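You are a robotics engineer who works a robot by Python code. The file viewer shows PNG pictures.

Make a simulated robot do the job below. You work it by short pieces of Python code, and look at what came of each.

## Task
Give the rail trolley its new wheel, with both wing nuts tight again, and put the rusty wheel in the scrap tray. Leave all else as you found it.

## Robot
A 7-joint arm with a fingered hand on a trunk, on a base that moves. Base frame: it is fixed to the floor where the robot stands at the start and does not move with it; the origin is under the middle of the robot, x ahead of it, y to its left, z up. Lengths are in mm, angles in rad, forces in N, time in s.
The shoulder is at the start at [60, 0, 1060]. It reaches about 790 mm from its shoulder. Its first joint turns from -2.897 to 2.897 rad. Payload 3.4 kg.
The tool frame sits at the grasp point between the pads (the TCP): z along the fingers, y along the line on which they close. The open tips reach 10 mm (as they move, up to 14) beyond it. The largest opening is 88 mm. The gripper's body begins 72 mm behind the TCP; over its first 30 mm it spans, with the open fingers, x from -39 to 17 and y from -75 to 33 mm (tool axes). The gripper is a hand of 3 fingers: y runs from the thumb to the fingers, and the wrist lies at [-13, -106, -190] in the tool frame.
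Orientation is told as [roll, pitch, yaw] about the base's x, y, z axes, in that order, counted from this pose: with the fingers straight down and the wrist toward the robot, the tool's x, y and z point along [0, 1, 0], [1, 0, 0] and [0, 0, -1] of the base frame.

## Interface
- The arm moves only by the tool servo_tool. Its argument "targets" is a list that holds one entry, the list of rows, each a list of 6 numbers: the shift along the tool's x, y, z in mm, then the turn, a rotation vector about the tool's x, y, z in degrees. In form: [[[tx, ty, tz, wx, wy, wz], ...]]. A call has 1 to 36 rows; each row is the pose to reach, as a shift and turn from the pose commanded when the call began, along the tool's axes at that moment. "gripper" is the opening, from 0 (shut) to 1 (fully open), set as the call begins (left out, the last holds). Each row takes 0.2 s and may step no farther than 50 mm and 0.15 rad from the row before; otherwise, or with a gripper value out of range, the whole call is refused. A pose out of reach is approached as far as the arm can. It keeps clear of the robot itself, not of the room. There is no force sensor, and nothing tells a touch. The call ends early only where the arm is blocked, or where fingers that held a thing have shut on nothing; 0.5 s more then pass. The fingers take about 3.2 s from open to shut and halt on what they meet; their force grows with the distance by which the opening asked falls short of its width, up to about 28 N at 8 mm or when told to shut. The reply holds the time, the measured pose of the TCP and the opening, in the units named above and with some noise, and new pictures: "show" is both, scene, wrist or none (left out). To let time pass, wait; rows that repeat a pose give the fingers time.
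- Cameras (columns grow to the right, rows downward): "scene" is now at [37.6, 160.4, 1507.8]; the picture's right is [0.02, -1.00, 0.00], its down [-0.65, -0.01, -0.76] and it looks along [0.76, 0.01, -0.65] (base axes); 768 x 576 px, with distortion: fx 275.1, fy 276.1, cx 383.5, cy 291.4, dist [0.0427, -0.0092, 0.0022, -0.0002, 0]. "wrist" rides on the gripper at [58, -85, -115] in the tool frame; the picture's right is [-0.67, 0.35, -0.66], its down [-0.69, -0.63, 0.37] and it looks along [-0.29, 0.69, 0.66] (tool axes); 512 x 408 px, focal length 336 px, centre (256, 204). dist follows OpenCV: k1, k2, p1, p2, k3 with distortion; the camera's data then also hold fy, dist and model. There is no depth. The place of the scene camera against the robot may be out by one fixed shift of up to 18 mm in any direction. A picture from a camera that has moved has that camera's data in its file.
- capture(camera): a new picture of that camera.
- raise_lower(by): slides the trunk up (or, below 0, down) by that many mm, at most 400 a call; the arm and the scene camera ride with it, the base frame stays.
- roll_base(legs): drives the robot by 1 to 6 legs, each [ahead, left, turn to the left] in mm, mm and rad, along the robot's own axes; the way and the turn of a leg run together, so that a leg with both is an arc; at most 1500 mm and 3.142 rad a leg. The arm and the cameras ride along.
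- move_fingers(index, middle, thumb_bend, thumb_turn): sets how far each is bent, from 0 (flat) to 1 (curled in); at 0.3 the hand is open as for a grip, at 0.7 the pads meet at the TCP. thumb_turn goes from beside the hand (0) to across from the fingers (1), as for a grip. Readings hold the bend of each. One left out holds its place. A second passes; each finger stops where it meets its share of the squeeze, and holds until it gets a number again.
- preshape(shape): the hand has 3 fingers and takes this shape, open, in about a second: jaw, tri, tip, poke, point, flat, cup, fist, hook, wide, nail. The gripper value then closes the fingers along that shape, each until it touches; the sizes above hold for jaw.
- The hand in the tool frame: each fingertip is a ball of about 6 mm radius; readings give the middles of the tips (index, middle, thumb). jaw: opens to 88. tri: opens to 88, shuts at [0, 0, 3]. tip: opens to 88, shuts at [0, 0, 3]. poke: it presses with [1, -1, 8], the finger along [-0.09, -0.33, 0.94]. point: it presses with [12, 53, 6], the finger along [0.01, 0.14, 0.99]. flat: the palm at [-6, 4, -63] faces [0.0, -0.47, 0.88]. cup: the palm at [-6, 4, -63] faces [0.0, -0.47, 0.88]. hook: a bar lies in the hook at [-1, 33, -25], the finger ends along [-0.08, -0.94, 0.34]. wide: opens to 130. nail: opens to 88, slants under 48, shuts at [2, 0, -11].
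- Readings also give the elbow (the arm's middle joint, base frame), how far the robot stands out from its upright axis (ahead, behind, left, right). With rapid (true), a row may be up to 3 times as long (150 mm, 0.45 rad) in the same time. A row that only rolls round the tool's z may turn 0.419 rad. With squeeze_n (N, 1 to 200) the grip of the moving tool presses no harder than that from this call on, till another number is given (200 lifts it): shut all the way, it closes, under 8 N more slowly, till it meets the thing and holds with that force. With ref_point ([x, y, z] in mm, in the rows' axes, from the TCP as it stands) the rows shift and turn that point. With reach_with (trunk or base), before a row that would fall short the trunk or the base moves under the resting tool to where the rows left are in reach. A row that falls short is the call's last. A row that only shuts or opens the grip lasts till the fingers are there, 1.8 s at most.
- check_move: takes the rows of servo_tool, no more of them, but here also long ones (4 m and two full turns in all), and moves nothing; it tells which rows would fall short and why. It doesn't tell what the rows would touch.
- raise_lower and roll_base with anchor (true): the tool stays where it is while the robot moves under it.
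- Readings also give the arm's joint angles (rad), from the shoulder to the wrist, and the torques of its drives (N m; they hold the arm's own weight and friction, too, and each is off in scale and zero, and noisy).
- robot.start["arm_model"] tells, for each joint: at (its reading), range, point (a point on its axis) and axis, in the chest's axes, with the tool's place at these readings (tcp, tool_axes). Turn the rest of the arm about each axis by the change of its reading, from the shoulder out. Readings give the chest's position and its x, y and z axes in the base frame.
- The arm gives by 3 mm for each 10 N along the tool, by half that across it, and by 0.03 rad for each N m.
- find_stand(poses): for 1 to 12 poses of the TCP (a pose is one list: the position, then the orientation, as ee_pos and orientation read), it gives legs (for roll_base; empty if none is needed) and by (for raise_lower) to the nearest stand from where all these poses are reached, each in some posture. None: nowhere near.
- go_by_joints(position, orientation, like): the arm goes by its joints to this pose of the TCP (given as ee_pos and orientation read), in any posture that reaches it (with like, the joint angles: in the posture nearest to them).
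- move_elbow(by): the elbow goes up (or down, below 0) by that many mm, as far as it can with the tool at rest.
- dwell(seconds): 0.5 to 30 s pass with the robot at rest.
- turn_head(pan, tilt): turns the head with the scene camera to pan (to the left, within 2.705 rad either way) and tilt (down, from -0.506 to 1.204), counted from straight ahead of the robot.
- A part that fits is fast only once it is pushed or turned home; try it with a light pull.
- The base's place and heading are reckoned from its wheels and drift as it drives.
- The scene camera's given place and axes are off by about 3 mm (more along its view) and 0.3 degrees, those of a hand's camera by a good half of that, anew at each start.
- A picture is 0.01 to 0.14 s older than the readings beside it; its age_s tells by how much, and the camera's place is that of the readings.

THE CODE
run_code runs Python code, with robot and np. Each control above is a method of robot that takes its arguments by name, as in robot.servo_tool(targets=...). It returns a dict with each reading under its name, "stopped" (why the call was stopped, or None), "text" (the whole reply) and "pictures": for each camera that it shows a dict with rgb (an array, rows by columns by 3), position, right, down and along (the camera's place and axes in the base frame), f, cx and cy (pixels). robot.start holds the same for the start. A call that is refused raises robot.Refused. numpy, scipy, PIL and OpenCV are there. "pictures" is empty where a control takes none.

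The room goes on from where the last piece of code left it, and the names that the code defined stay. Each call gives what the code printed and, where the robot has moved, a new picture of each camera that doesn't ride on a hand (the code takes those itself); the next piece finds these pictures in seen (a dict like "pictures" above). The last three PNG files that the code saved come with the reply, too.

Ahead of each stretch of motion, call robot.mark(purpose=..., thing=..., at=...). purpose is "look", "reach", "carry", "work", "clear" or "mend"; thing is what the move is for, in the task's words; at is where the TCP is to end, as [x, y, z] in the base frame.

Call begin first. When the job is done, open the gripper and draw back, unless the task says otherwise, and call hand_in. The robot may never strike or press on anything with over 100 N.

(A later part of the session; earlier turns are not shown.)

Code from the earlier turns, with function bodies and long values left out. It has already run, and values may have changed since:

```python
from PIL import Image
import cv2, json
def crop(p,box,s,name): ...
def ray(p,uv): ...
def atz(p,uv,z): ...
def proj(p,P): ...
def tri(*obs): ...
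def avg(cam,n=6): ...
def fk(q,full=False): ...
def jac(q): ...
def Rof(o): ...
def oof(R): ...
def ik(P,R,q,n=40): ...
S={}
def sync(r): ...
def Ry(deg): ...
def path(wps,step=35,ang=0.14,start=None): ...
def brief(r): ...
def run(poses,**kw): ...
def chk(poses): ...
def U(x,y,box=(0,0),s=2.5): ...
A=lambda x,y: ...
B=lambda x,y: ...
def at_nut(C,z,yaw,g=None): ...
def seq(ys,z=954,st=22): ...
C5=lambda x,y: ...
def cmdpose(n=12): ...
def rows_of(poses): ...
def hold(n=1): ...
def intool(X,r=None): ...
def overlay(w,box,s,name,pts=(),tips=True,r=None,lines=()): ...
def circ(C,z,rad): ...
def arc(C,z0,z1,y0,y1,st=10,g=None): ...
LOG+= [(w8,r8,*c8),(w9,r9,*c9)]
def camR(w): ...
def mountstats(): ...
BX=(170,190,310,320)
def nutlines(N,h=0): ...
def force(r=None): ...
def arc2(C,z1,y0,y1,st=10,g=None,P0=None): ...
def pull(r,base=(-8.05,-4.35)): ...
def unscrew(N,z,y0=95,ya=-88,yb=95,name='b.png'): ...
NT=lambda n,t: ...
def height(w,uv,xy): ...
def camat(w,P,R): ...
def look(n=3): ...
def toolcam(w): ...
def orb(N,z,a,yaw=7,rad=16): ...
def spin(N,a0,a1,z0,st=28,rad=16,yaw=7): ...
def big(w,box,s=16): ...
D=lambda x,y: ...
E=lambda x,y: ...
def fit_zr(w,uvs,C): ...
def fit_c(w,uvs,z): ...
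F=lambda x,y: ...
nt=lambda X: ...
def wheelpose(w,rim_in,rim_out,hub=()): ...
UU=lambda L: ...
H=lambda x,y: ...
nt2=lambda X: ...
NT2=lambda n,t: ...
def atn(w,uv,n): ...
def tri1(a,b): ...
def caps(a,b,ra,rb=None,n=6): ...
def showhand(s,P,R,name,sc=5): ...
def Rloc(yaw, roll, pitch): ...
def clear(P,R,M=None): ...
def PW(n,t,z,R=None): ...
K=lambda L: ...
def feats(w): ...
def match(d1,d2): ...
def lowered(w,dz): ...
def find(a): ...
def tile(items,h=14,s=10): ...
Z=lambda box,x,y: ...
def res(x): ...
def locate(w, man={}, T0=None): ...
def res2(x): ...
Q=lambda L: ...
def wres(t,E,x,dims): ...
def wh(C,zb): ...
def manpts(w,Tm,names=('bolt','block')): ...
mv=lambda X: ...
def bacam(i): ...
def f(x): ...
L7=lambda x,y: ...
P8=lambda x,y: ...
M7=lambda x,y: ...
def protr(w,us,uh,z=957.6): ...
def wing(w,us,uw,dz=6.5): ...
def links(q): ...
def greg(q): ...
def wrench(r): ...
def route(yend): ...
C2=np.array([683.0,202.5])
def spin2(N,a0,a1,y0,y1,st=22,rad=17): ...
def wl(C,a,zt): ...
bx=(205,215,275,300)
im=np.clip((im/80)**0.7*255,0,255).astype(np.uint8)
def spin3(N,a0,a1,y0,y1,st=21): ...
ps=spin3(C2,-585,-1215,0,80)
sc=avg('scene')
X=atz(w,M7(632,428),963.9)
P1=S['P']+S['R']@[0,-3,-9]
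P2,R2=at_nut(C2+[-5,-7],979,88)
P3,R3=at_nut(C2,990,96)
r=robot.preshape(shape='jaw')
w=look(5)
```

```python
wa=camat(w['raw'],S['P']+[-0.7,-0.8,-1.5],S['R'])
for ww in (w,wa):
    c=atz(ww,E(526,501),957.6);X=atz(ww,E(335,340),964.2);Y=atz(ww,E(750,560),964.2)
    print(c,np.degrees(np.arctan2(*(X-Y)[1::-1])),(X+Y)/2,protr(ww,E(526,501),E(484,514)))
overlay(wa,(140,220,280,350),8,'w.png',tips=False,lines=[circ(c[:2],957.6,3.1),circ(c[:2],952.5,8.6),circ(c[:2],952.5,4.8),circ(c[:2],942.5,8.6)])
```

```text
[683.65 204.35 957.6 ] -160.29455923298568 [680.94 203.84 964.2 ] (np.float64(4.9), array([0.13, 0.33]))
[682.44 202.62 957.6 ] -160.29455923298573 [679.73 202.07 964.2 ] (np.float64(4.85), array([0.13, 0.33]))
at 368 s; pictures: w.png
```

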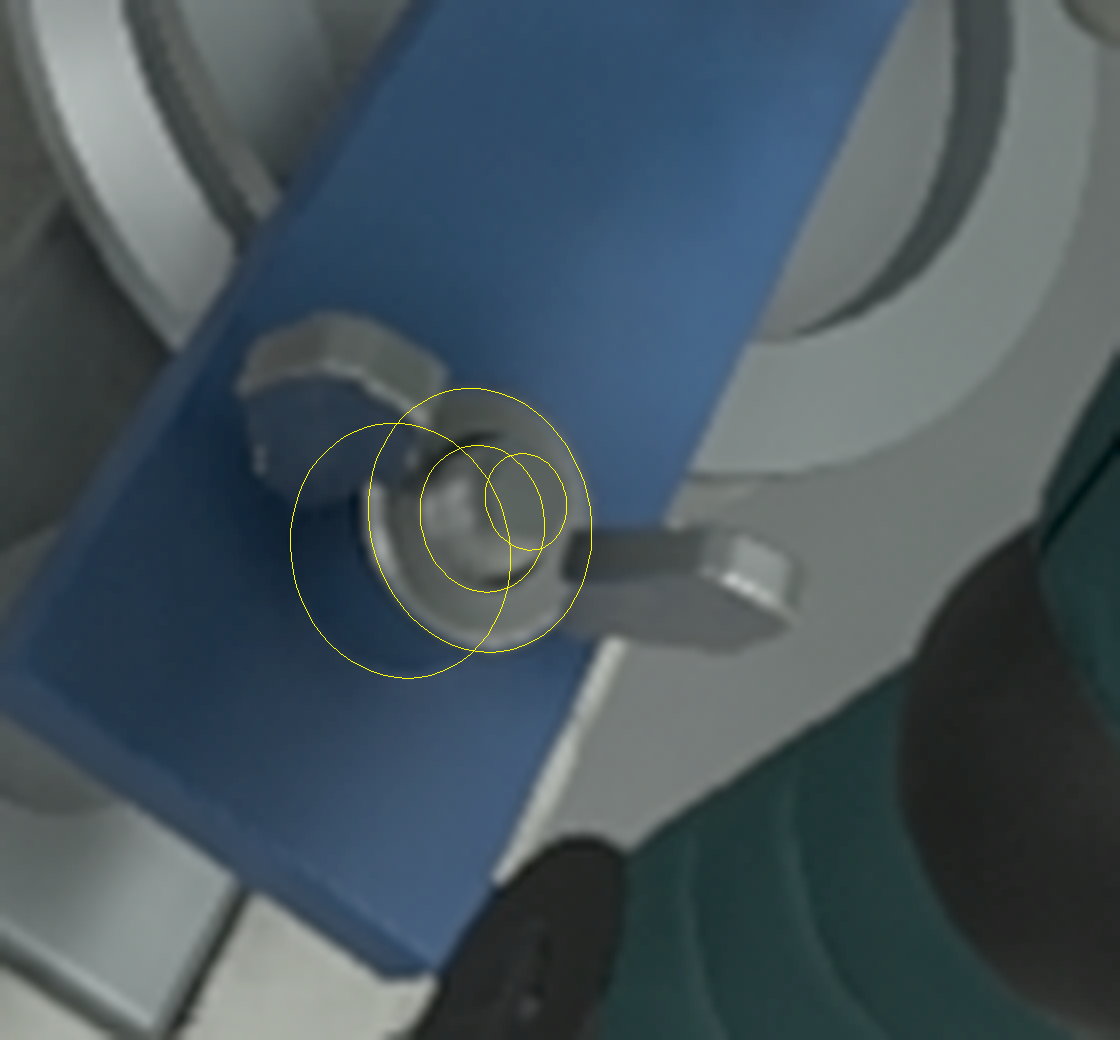

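```python
C2=np.array([683.1,203.2]);g2=np.array([-2.2,0.4,0])
P1,R1=at_nut(C2,981,100,g2);P2,_=at_nut(C2,952.4,100,g2)
robot.mark(purpose='reach',thing='right wing nut',at=[float(x) for x in P2])
r=run(path([(P1,R1,2.4),(P2,R1,6)]),gripper=0.27)
w=look(3)
overlay(w,BX,8,'w.png',tips=False,lines=[circ(C2,957.6,3.1)])
```

```text
t 370.0 pos [681.9, 202.6, 953.4] yaw 100.0 err [0.9  0.18 1.  ] [-0.31  0.41  0.04] open 22.9 stop None
   tips [[4.5, 17.6, 3.1], [-9.5, 18.2, 3.6], [-0.2, -18.7, 2.5]] q [0.119, 0.271, -0.127, 1.602, 0.649, 1.503, -1.967] tau [-0.19, -8.32, 0.06, -3.96, 0.34, 0.11, 0.07]
at 370 s; pictures: scene, w.png
```

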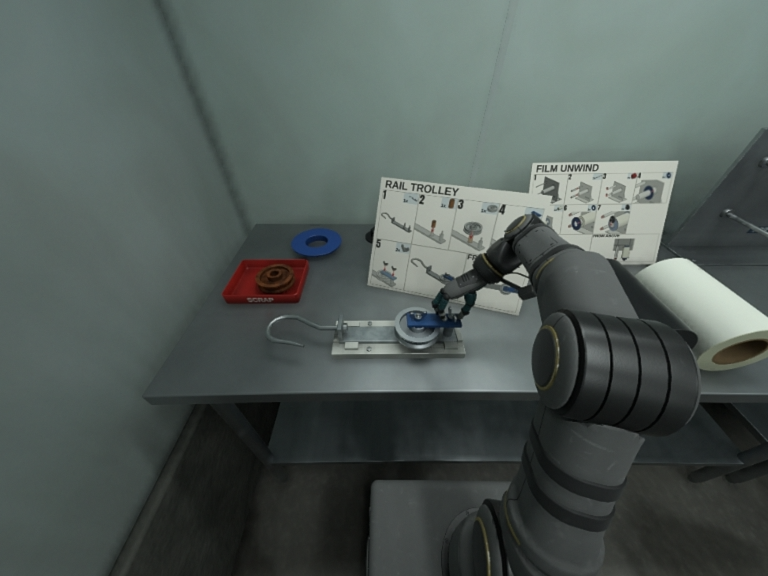

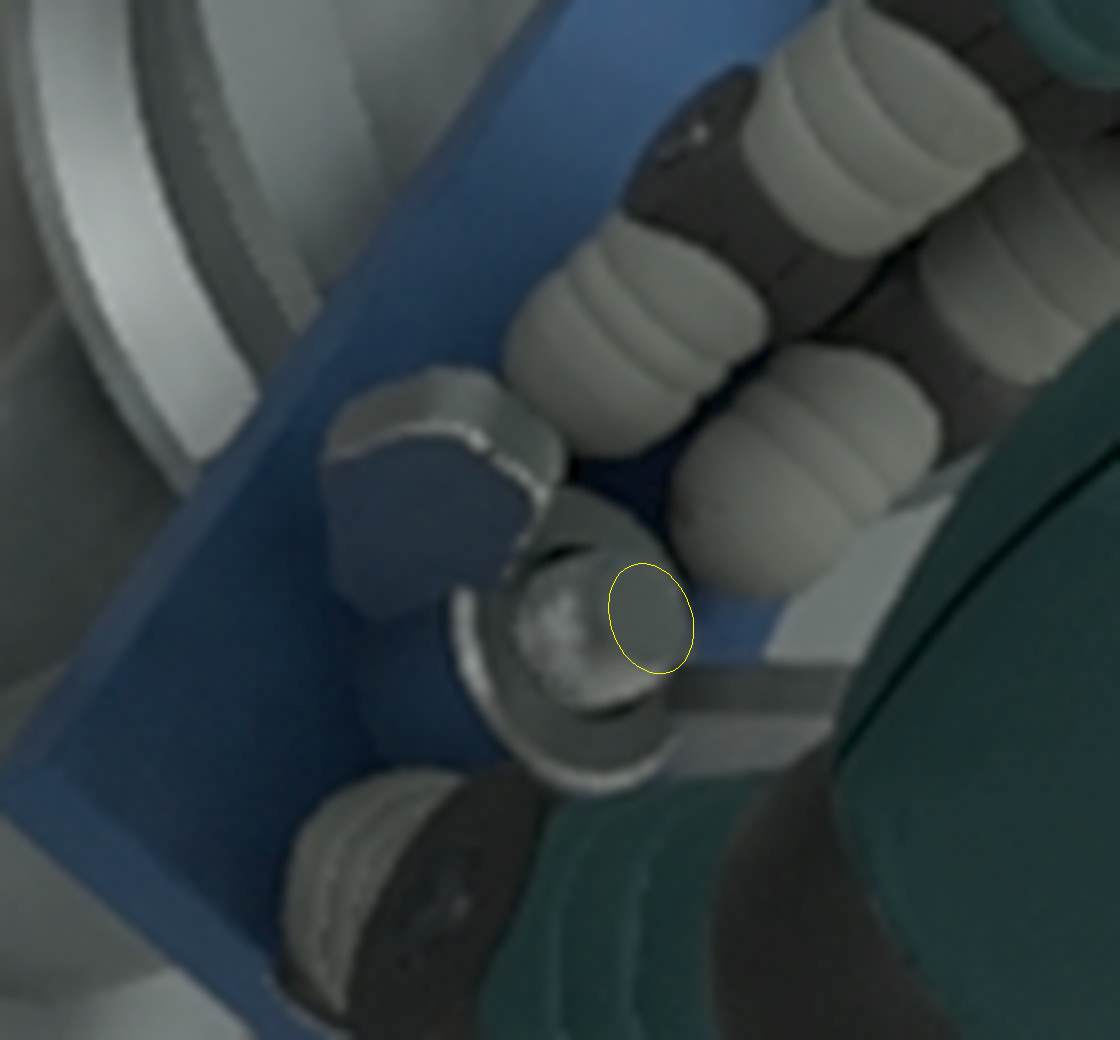

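```python
ps=arc2(C2+[-.2,-.3],952.0,100,10,9,g2)
robot.mark(purpose='work',thing='right wing nut',at=[float(x) for x in ps[-1][0]])
r=run(hold(1)+ps,gripper=0,squeeze_n=12)
print(wrench(r))
w=look(3)
overlay(w,BX,8,'w.png',tips=False)
```

```text
t 373.7 pos [681.4, 206.1, 950.9] yaw 10.4 err [-0.72  1.1  -1.1 ] [ 0.12 -0.04  0.37] open 8.7 stop None
   tips [[6.1, 6.5, 2.6], [-8.3, 10.9, 4.0], [-1.8, -11.9, 1.5]] q [0.192, -0.232, 0.166, 2.166, 0.141, 0.564, -0.152] tau [1.3, -3.74, -0.8, -4.5, -0.26, -0.5, 0.11]
[-2.12  0.24  1.03 -0.01 -0.04  0.19]
at 374 s; pictures: scene, w.png
```

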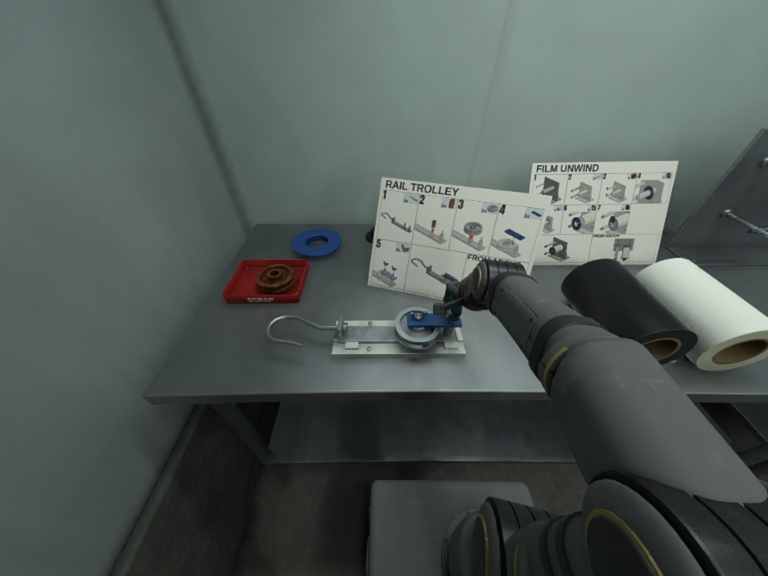

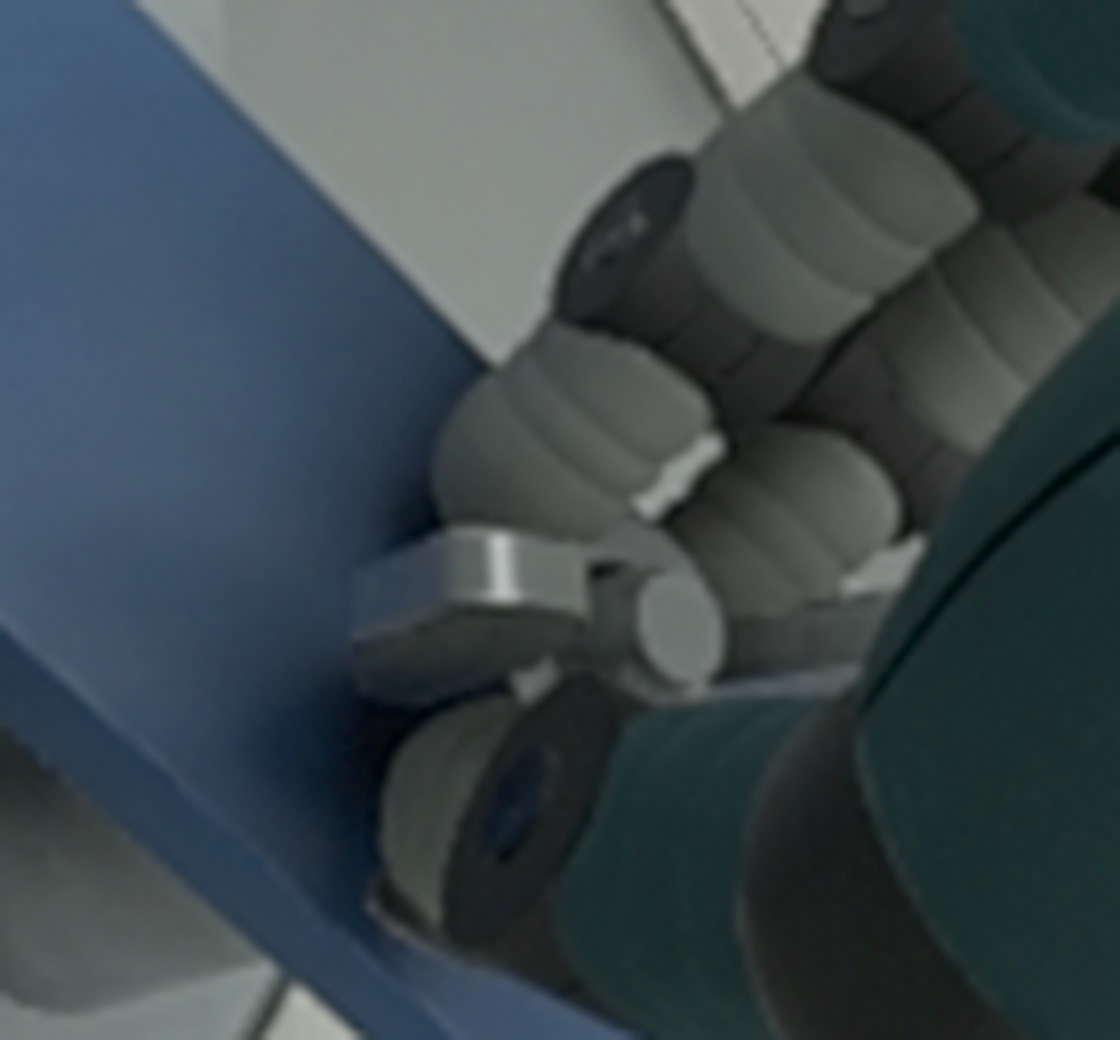

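```python
print(wing(w,(679,626),(502,566)))
ps=arc2(C2+[-.4,-.3],952.1,10,-22,8,g2)
robot.mark(purpose='work',thing='right wing nut',at=[float(x) for x in ps[-1][0]])
r=run(ps)
print(wrench(r))
w=look(3)
overlay(w,BX,8,'w.png',tips=False)
```

```text
(np.float64(134.9), np.float64(17.4))
t 375.2 pos [685.1, 208.4, 952.1] yaw -21.0 err [1.95 3.31 0.  ] [ 0.18 -0.01  0.97] open 9.0 stop None
   tips [[4.2, 6.2, 1.8], [-8.8, 13.3, 4.2], [-2.8, -12.1, 2.3]] q [0.471, -0.216, 0.604, 2.114, -0.393, 0.719, 0.899] tau [3.05, -2.41, -3.02, -3.42, -0.94, 1.12, 0.14]
[-7.09  0.26  0.32 -0.01 -0.04  0.41]
at 375 s; pictures: scene, w.png
```

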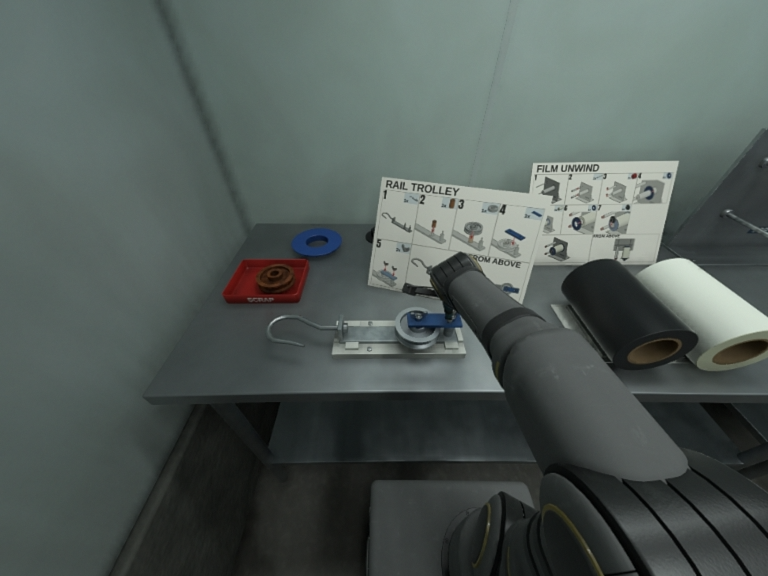

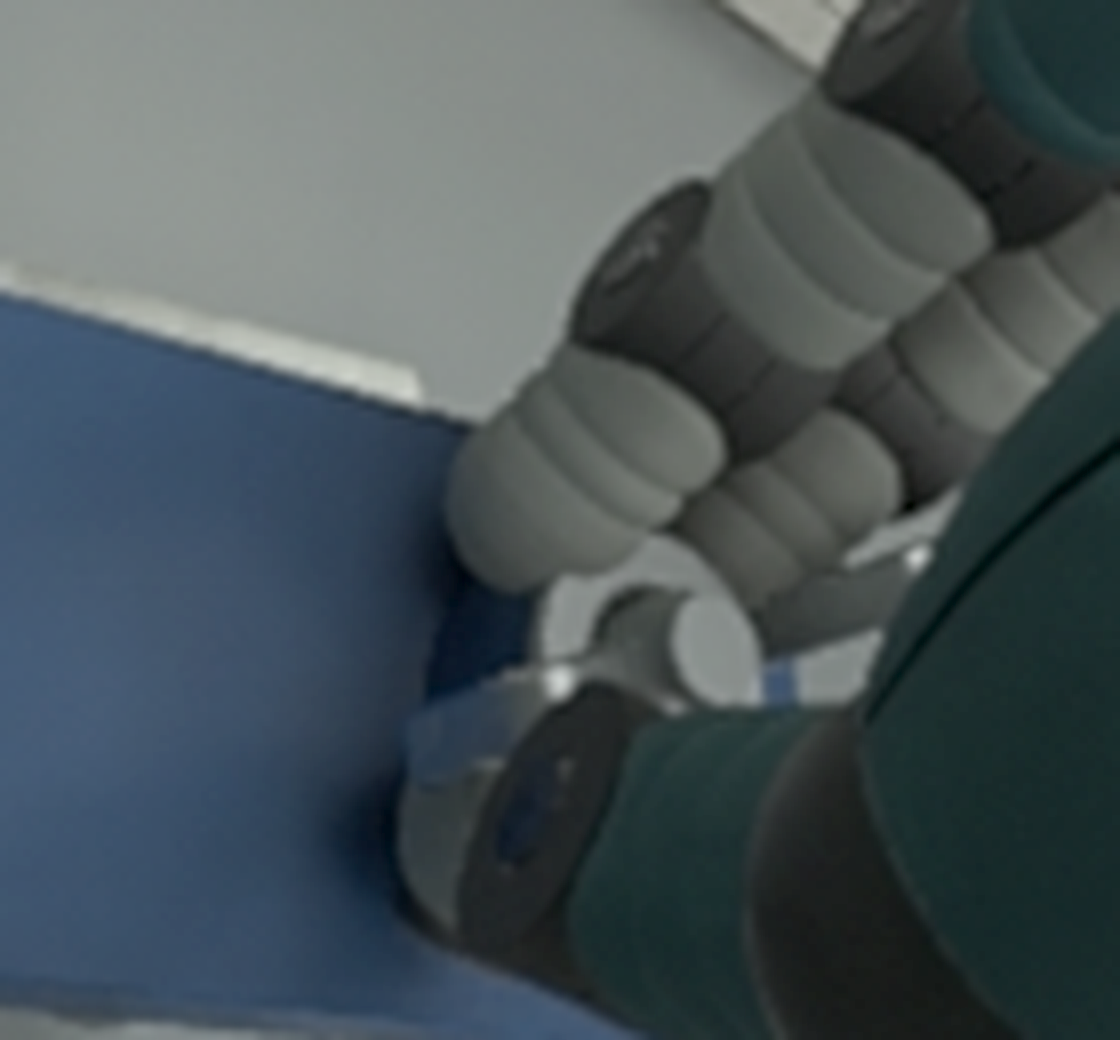

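```python
print(wing(w,(714,650),(561,684)),protr(w,P8(714,650),P8(655,667)))
for i,L in enumerate(LOG[:22]):
    rr=L[1]
    try: print(i,rr['time_s'],rr.get('shape'),np.round(L[2],1),round(np.degrees(rr['orientation'][2]),1),rr['fingertips'],np.round(wrench(rr),2))
    except Exception as e: print(i,e)
ims=[]
for i in range(20):
    im=Image.fromarray(LOG[i][0]['rgb']).crop(BX).resize((280,260),Image.LANCZOS);a=(255*(np.array(im)/255.)**.7).astype(np.uint8);cv2.putText(a,str(i),(5,20),0,.7,(255,255,0),2);ims.append(a)
Image.fromarray(np.vstack([np.hstack(ims[k*5:k*5+5]) for k in range(4)])).save('m.png')
```

```text
(np.float64(118.2), np.float64(17.3)) (np.float64(5.03), array([0.16, 0.44]))
0 23.2 jaw [698.3 189.2 960. ] 96.7 [[5.7, 29.8, 2.4], [-8.8, 30.1, 2.9], [0.0, -31.3, 2.5]] [-0.08 -0.15 -0.05 -0.01 -0.01 -0.01]
1 25.7 jaw [700.3 189.4 956. ] -83.1 [[5.7, 29.8, 2.4], [-8.8, 30.1, 2.9], [0.0, -31.3, 2.5]] [-0.05 -0.34 -0.33 -0.02 -0.    0.06]
2 27.7 jaw [700.3 189.4 953. ] -83.0 [[4.9, 8.2, 3.2], [-9.4, 9.3, 4.1], [0.3, -13.9, 3.2]] [-0.57  0.68 -0.27 -0.04  0.01  0.01]
3 31.9 jaw [698.  189.1 953.8] 96.5 [[5.4, 10.2, 2.8], [-9.4, 9.3, 4.1], [-0.1, -12.7, 3.3]] [-3.39 -3.56 -0.31  0.02  0.01 -0.08]
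4 33.4 jaw [698.  189.1 953.8] 96.8 [[4.6, 29.0, 2.7], [-9.5, 28.9, 3.7], [0.1, -30.0, 2.4]] [ 0.02 -0.03  0.14 -0.   -0.01  0.  ]
5 41.8 jaw [696.6 190.3 957. ] 94.6 [[5.2, 10.1, 3.6], [-10.3, 6.4, 3.8], [-0.2, -11.6, 1.9]] [-0.62 -1.56 -5.88 -0.   -0.   -0.04]
6 51.5 jaw [696.6 190.3 957.3] 94.8 [[4.4, 9.7, 4.5], [-10.4, 8.9, 3.6], [-1.5, -11.9, 2.4]] [-0.34 -1.56 -7.06  0.03  0.01 -0.09]
7 55.5 jaw [699.2 190.4 954.7] -88.1 [[5.2, 28.3, 2.5], [-9.0, 29.1, 2.2], [-1.0, -29.5, 2.9]] [ 0.21 -0.02 -0.15 -0.01 -0.    0.04]
8 61.6 jaw [696.6 190.3 957.7] 94.5 [[4.8, 9.6, 3.0], [-8.7, 8.8, 2.9], [0.2, -11.5, 2.7]] [-1.85 -1.83 -5.    0.06  0.02 -0.02]
9 65.5 jaw [699.2 190.4 955.3] -88.2 [[5.1, 28.3, 3.5], [-8.8, 28.8, 3.4], [-0.8, -28.6, 3.3]] [ 0.12 -0.08 -0.09 -0.01 -0.01  0.06]
10 71.4 jaw [696.6 190.3 958.3] 94.8 [[5.9, 9.3, 4.5], [-8.9, 7.4, 2.9], [0.9, -12.4, 2.9]] [-0.74 -3.46 -4.58 -0.    0.01 -0.05]
11 75.3 jaw [699.2 190.4 955.9] -88.1 [[5.8, 29.1, 2.7], [-10.3, 29.2, 2.9], [-0.4, -30.1, 3.2]] [ 0.1   0.03 -0.1  -0.01 -0.    0.03]
12 81.3 jaw [696.6 190.3 958.9] 94.7 [[5.9, 9.4, 4.7], [-9.3, 8.7, 3.8], [-0.1, -12.1, 2.9]] [ 0.22 -0.84 -4.94  0.05  0.02 -0.11]
13 85.3 jaw [699.2 190.4 956.5] -88.3 [[5.2, 29.4, 2.7], [-9.0, 28.5, 2.3], [0.2, -29.7, 1.6]] [-0.01 -0.28  0.02  0.01 -0.01  0.05]
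14 95.2 jaw [699.2 190.4 957.1] -88.0 [[5.4, 28.4, 2.7], [-9.6, 28.0, 4.0], [0.2, -30.0, 1.5]] [ 0.09 -0.09 -0.13  0.   -0.01  0.05]
15 101.2 jaw [696.6 190.3 960.1] 94.8 [[6.5, 9.8, 3.0], [-9.7, 7.5, 4.3], [-1.2, -11.9, 1.5]] [ 1.02 -2.73 -0.71  0.03  0.02 -0.07]
16 106.4 jaw [725.5  37.5 885. ] 14.8 [[5.3, 9.4, 2.7], [-10.2, 7.4, 3.9], [-0.6, -12.8, 2.9]] [-0.12  0.39  0.43 -0.03 -0.01 -0.  ]
17 108.8 jaw [725.5  37.5 870.3] 14.8 [[5.3, 9.4, 2.7], [-10.2, 7.4, 3.9], [-0.5, -13.9, 1.7]] [-0.65  1.15  2.05 -0.02  0.02 -0.03]
18 111.6 jaw [724.3  47.4 940. ] 13.7 [[5.0, 20.2, 2.7], [-8.4, 21.2, 2.6], [-0.1, -20.9, 3.2]] [ 0.29 -1.   -0.76  0.02 -0.03  0.04]
19 115.8 poke [674.9 254.8 980. ] 6.6 [[1.6, 1.0, 3.3], [-8.4, -2.9, -38.1], [5.6, -2.2, -34.6]] [-0.    0.11 -0.03  0.01 -0.05  0.08]
20 118.5 poke [697.4 251.  960. ] 6.8 [[1.3, 0.3, 3.7], [-8.4, -2.9, -38.1], [5.3, -3.1, -34.7]] [ 1.4   3.44  1.75  0.   -0.03  0.06]
21 122.3 poke [698.1 251.2 961.2] 6.8 [[4.3, -9.2, -1.1], [-8.4, -2.9, -38.1], [5.3, -3.1, -34.7]] [-0.53  4.51  2.21  0.   -0.04  0.05]
at 375 s; pictures: m.png
```

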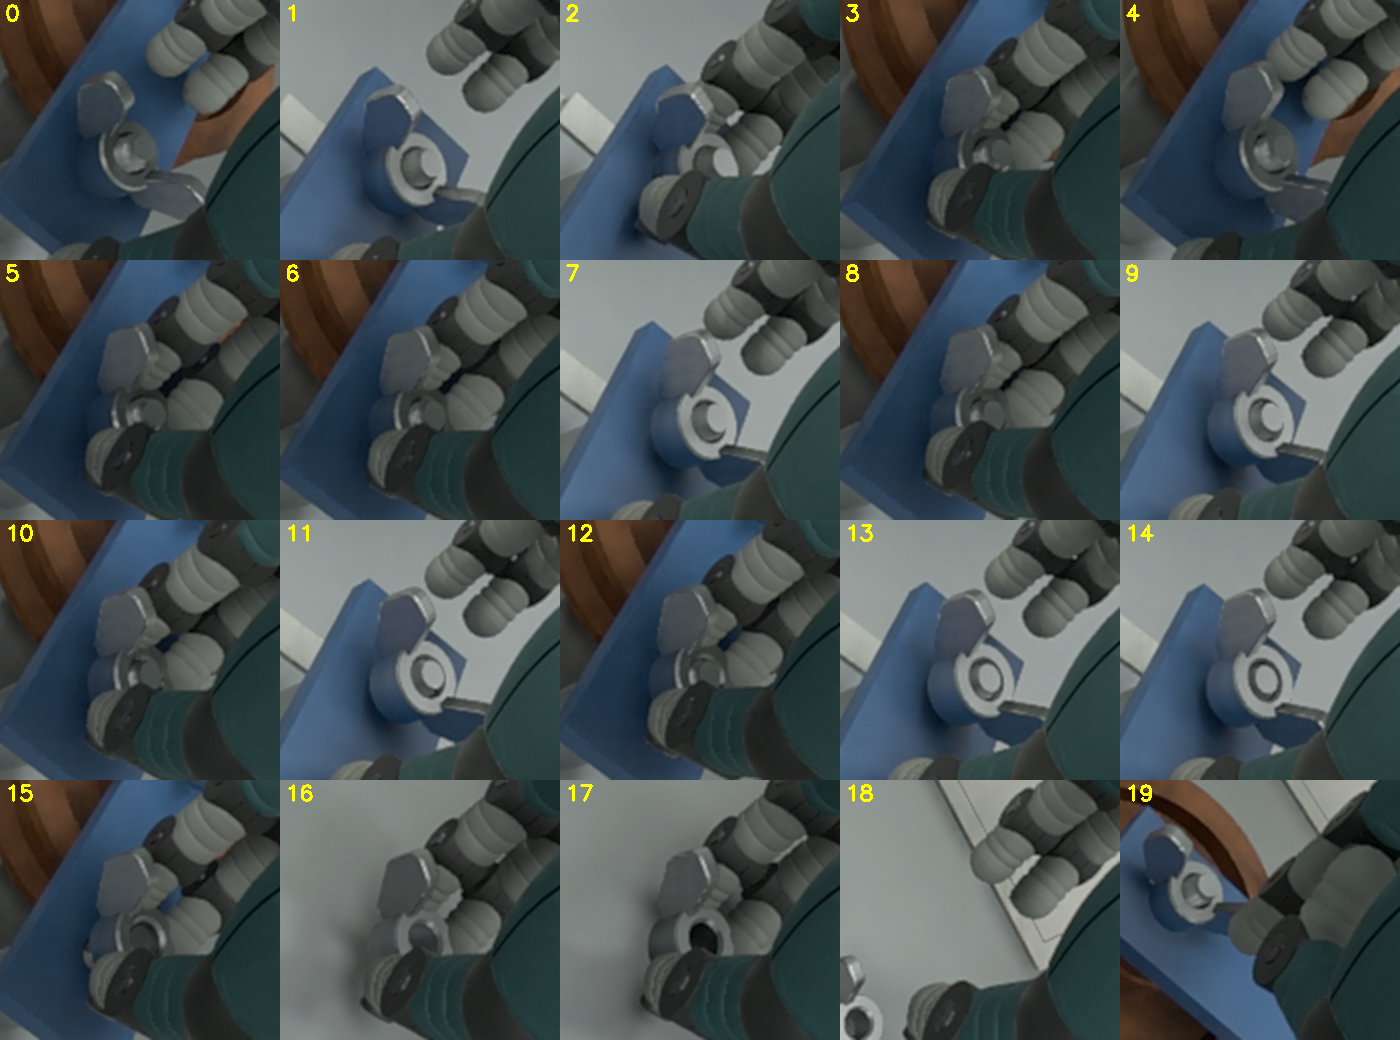

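```python
ps=arc2(C2+[-.4,-.3],952.1,-22,-35,7,g2)
robot.mark(purpose='work',thing='right wing nut',at=[float(x) for x in ps[-1][0]])
r=run(ps)
print(wrench(r))
w=look(3)
overlay(w,BX,8,'w.png',tips=False)
```

```text
t 376.2 pos [685.2, 208.8, 952.7] yaw -33.9 err [1.57 3.87 0.6 ] [ 0.11 -0.35  1.14] open 9.6 stop None
   tips [[5.1, 2.0, -0.3], [-9.0, 14.1, 4.4], [-7.9, -12.0, 0.6]] q [0.524, -0.154, 0.728, 2.053, -0.546, 0.874, 1.241] tau [3.76, -2.64, -3.74, -2.17, -1.05, 2.36, 0.01]
[-11.26  -0.01  -0.27  -0.    -0.02   0.4 ]
at 376 s; pictures: scene, w.png
```

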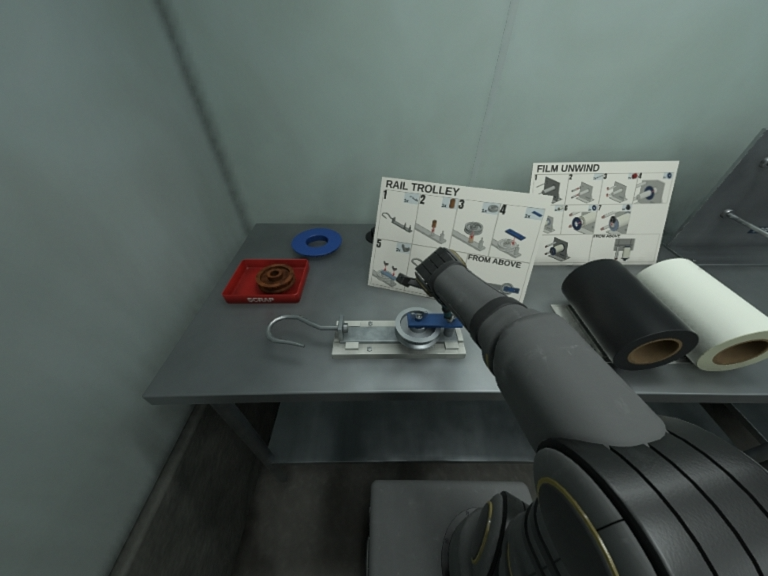

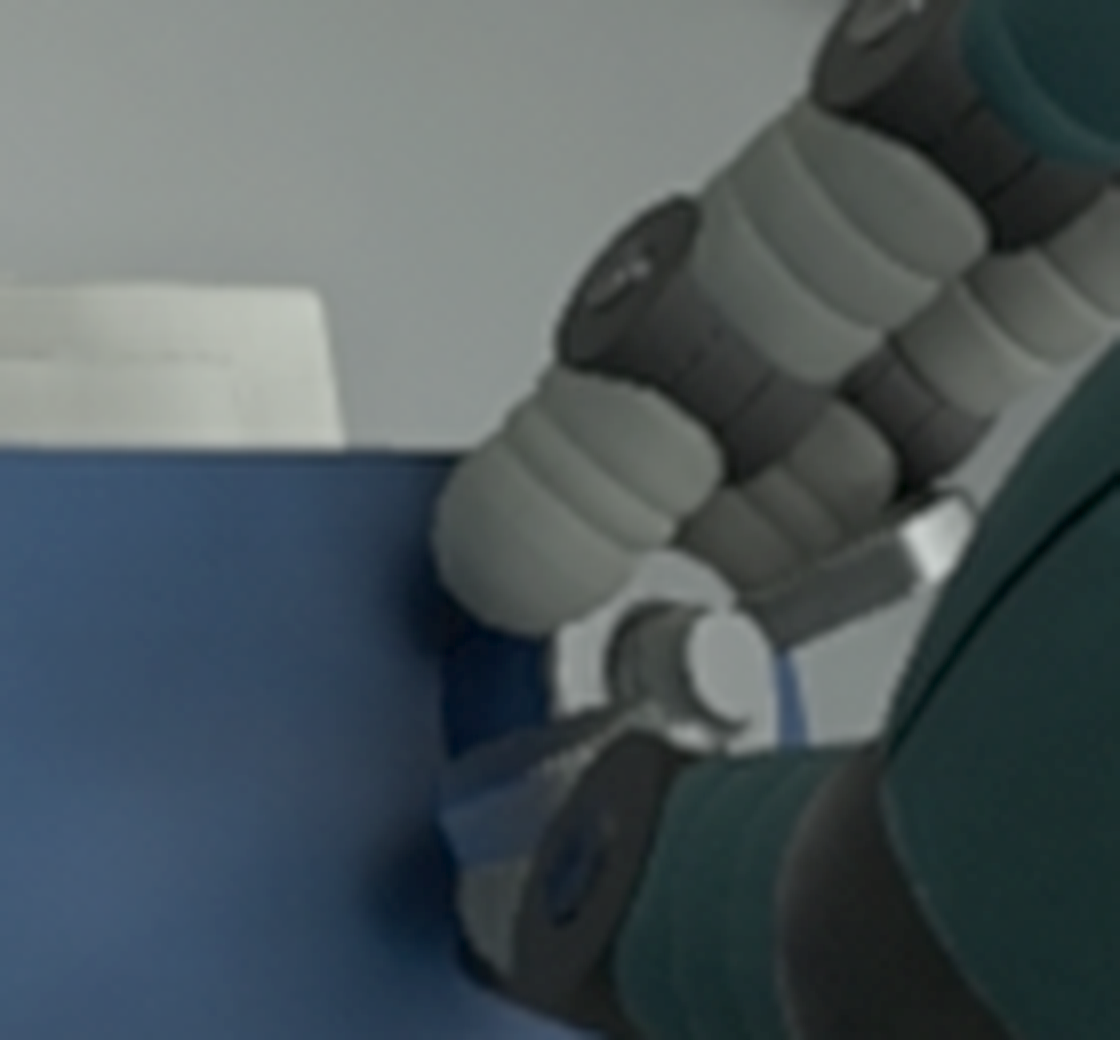

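```python
c=atz(w,P8(732,670),957.6);X=atz(w,P8(918,555),963.5);Y=atz(w,P8(455,845),956.5)
print(np.degrees(np.arctan2(*(c-X)[1::-1])),np.degrees(np.arctan2(*(Y-c)[1::-1])))
Cc=C2+[-.4,-.3]
ps=[at_nut(Cc,z,y,g2) for z,y in [(952.1,-33),(952.4,-26),(953,-18),(956,-10),(964,-2),(976,5),(988,9)]]
robot.mark(purpose='clear',thing='right wing nut',at=[float(x) for x in ps[-1][0]])
r=run(ps,gripper=0.36)
wf=look(5);overlay(wf,(30,130,300,400),4,'w1.png',tips=False)
Pe=np.array([590,120,1090.])
ps=path([(S['P']+[-8,-4,35],Ry(9),20),(Pe,Ry(9),32)]);chk(ps)
robot.mark(purpose='clear',thing='rail trolley',at=[float(x) for x in Pe])
r=run(ps,gripper=1,squeeze_n=200)
w=look(3);overlay(w,(0,0,512,408),2,'w.png',tips=False)
sc=avg('scene');overlay(sc,(200,200,560,400),3.5,'s.png',tips=False)
```

```text
120.90717420025162 117.40217173199177
t 378.2 pos [681.1, 205.8, 986.7] yaw 9.2 err [-0.86  0.79 -1.3 ] [-0.32  0.18  0.17] open 32.8 stop None
   tips [[4.9, 22.4, 4.2], [-9.6, 22.0, 3.1], [0.1, -23.8, 1.7]] q [0.246, -0.267, 0.215, 2.073, 0.117, 0.689, -0.103] tau [-0.14, -3.18, -0.53, -5.18, 0.11, -0.35, 0.0]
every row is in reach
fingertips at the last pose, as now bent (base frame): [[611.0, 128.0, 1086.0], [614.0, 114.0, 1087.0], [568.0, 116.0, 1088.0]]
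t 380.2 pos [591.5, 120.8, 1089.8] yaw 9.0 err [ 1.5  0.8 -0.2] [-0.23 -0.04 -0.  ] open 81.1 stop None
   tips [[5.7, 48.7, 2.8], [-9.2, 48.5, 2.9], [-0.2, -50.7, 1.4]] q [0.25, -0.578, -0.072, 1.986, 0.176, 1.124, -0.363] tau [0.45, -0.47, 0.07, -4.99, 0.07, -0.35, 0.01]
at 382 s; pictures: scene, w1.png, w.png, s.png
```

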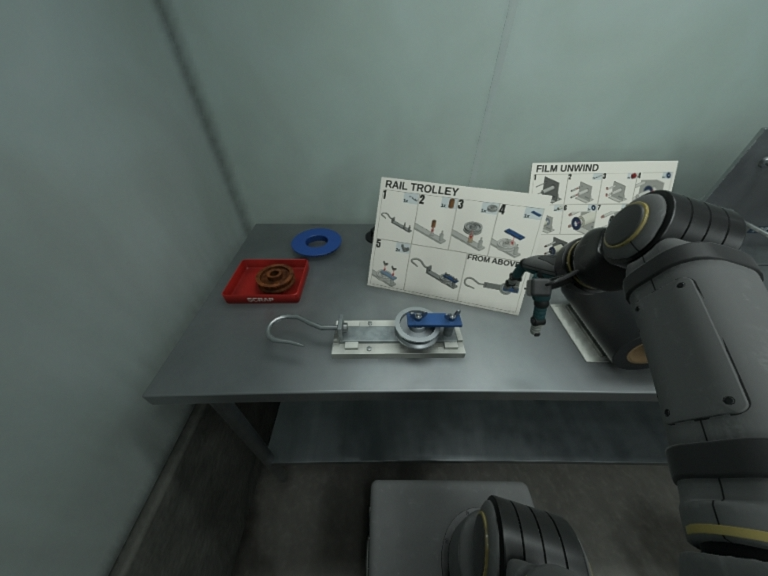

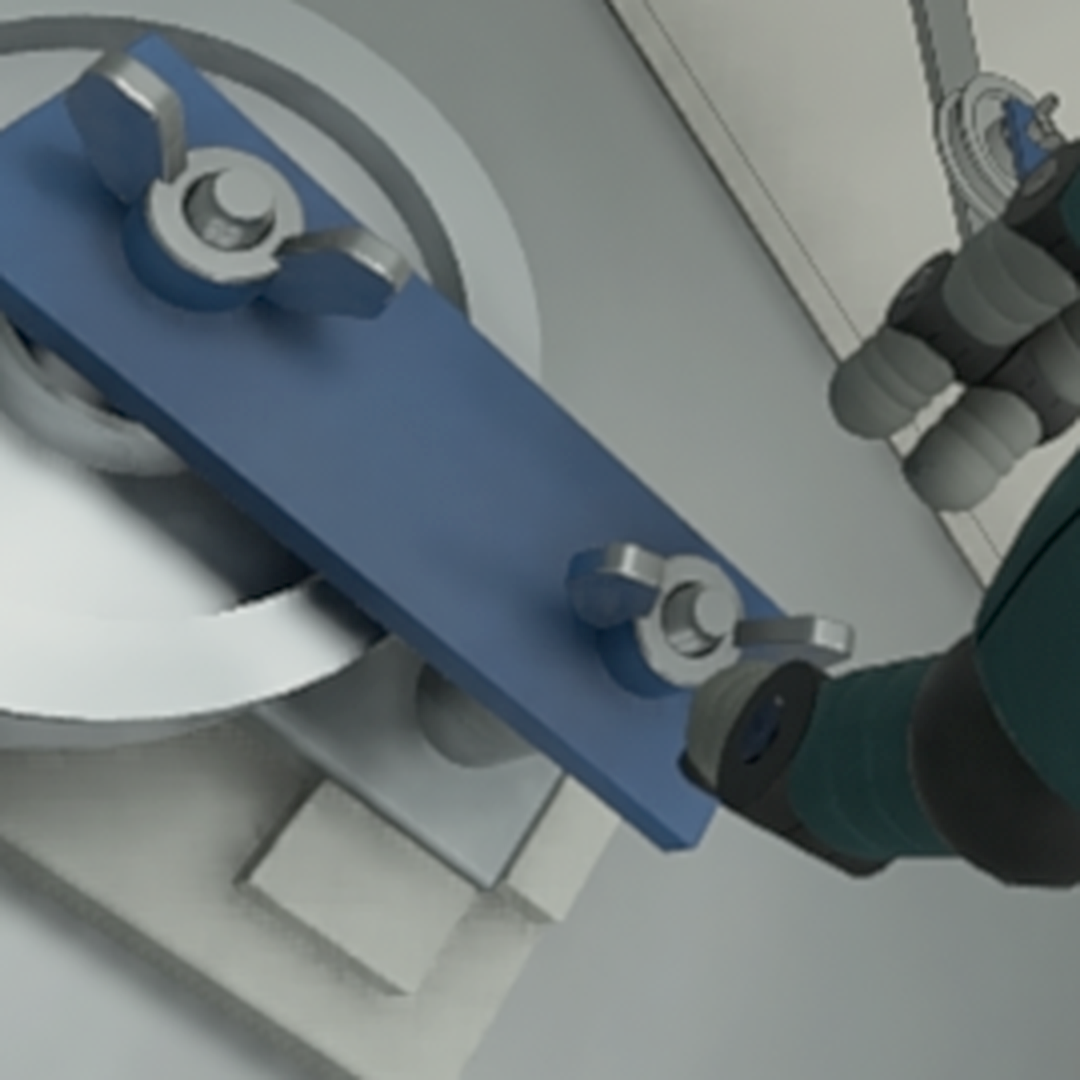

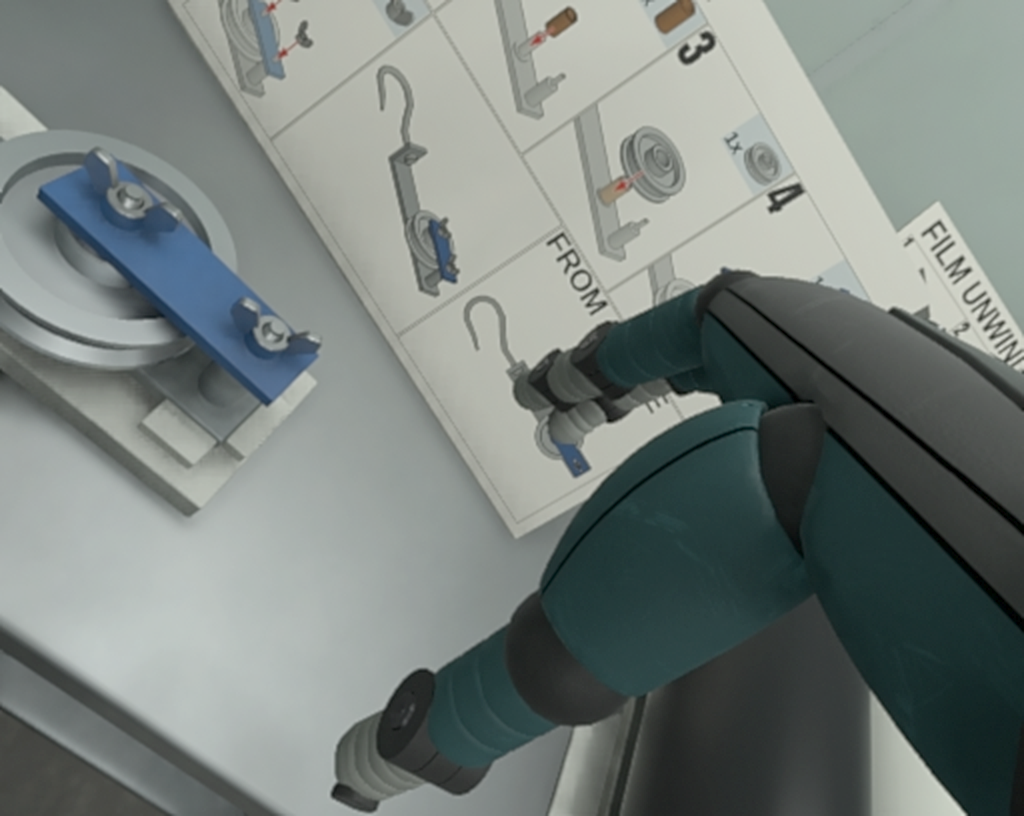

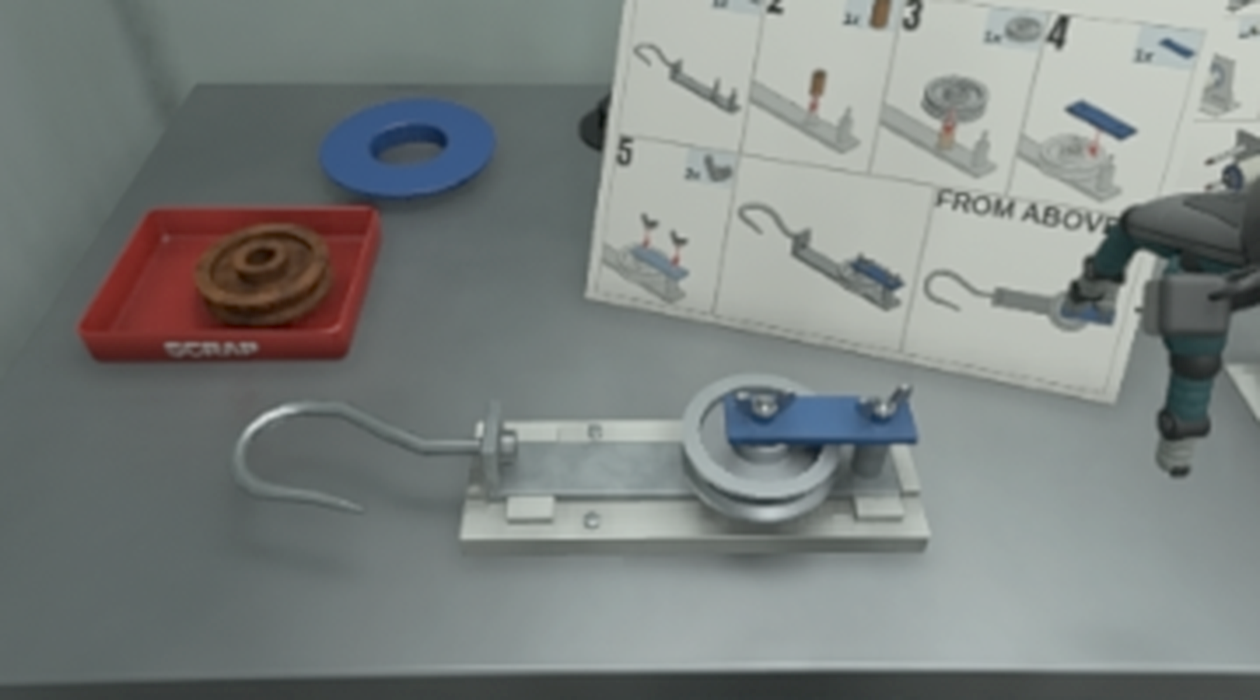

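```python
B4=(30,130,300,400);u=lambda x,y:U(x,y,B4,4)
for nm,a,b,s_,h_ in [('left',(125,72),(378,256),(243,193),(229,212)),('right',(622,560),(817,631),(716,610),(693,620))]:
    X=atz(wf,u(*a),964);Y=atz(wf,u(*b),964);print(nm,np.degrees(np.arctan2(*(X-Y)[1::-1])),protr(wf,u(*s_),u(*h_)))
Image.fromarray(np.hstack([robot.start['pictures']['scene']['rgb'],sc['rgb']])).save('cmp.png')
```

```text
left 105.77294075416299 (np.float64(5.16), array([-0.15, -0.12]))
right 120.07605573740604 (np.float64(5.52), array([-0.11, -0.29]))
at 382 s; pictures: cmp.png
```

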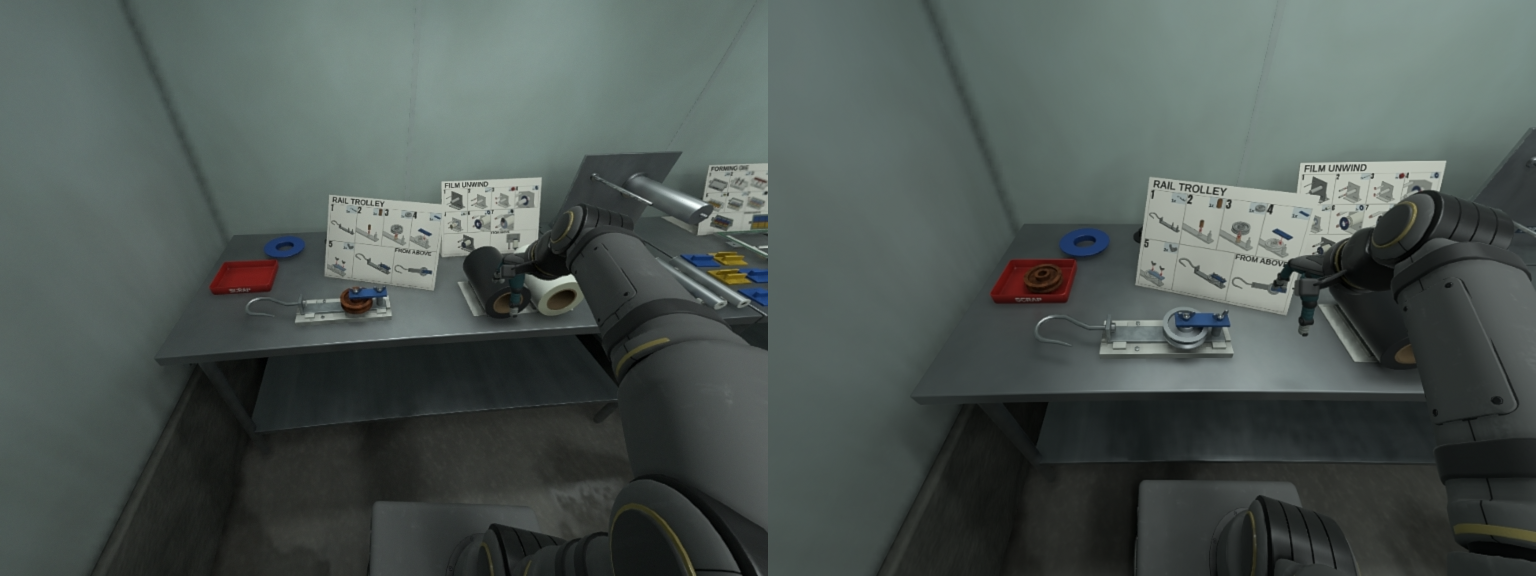

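Request:
hand_in()

```text
Handed in.
```

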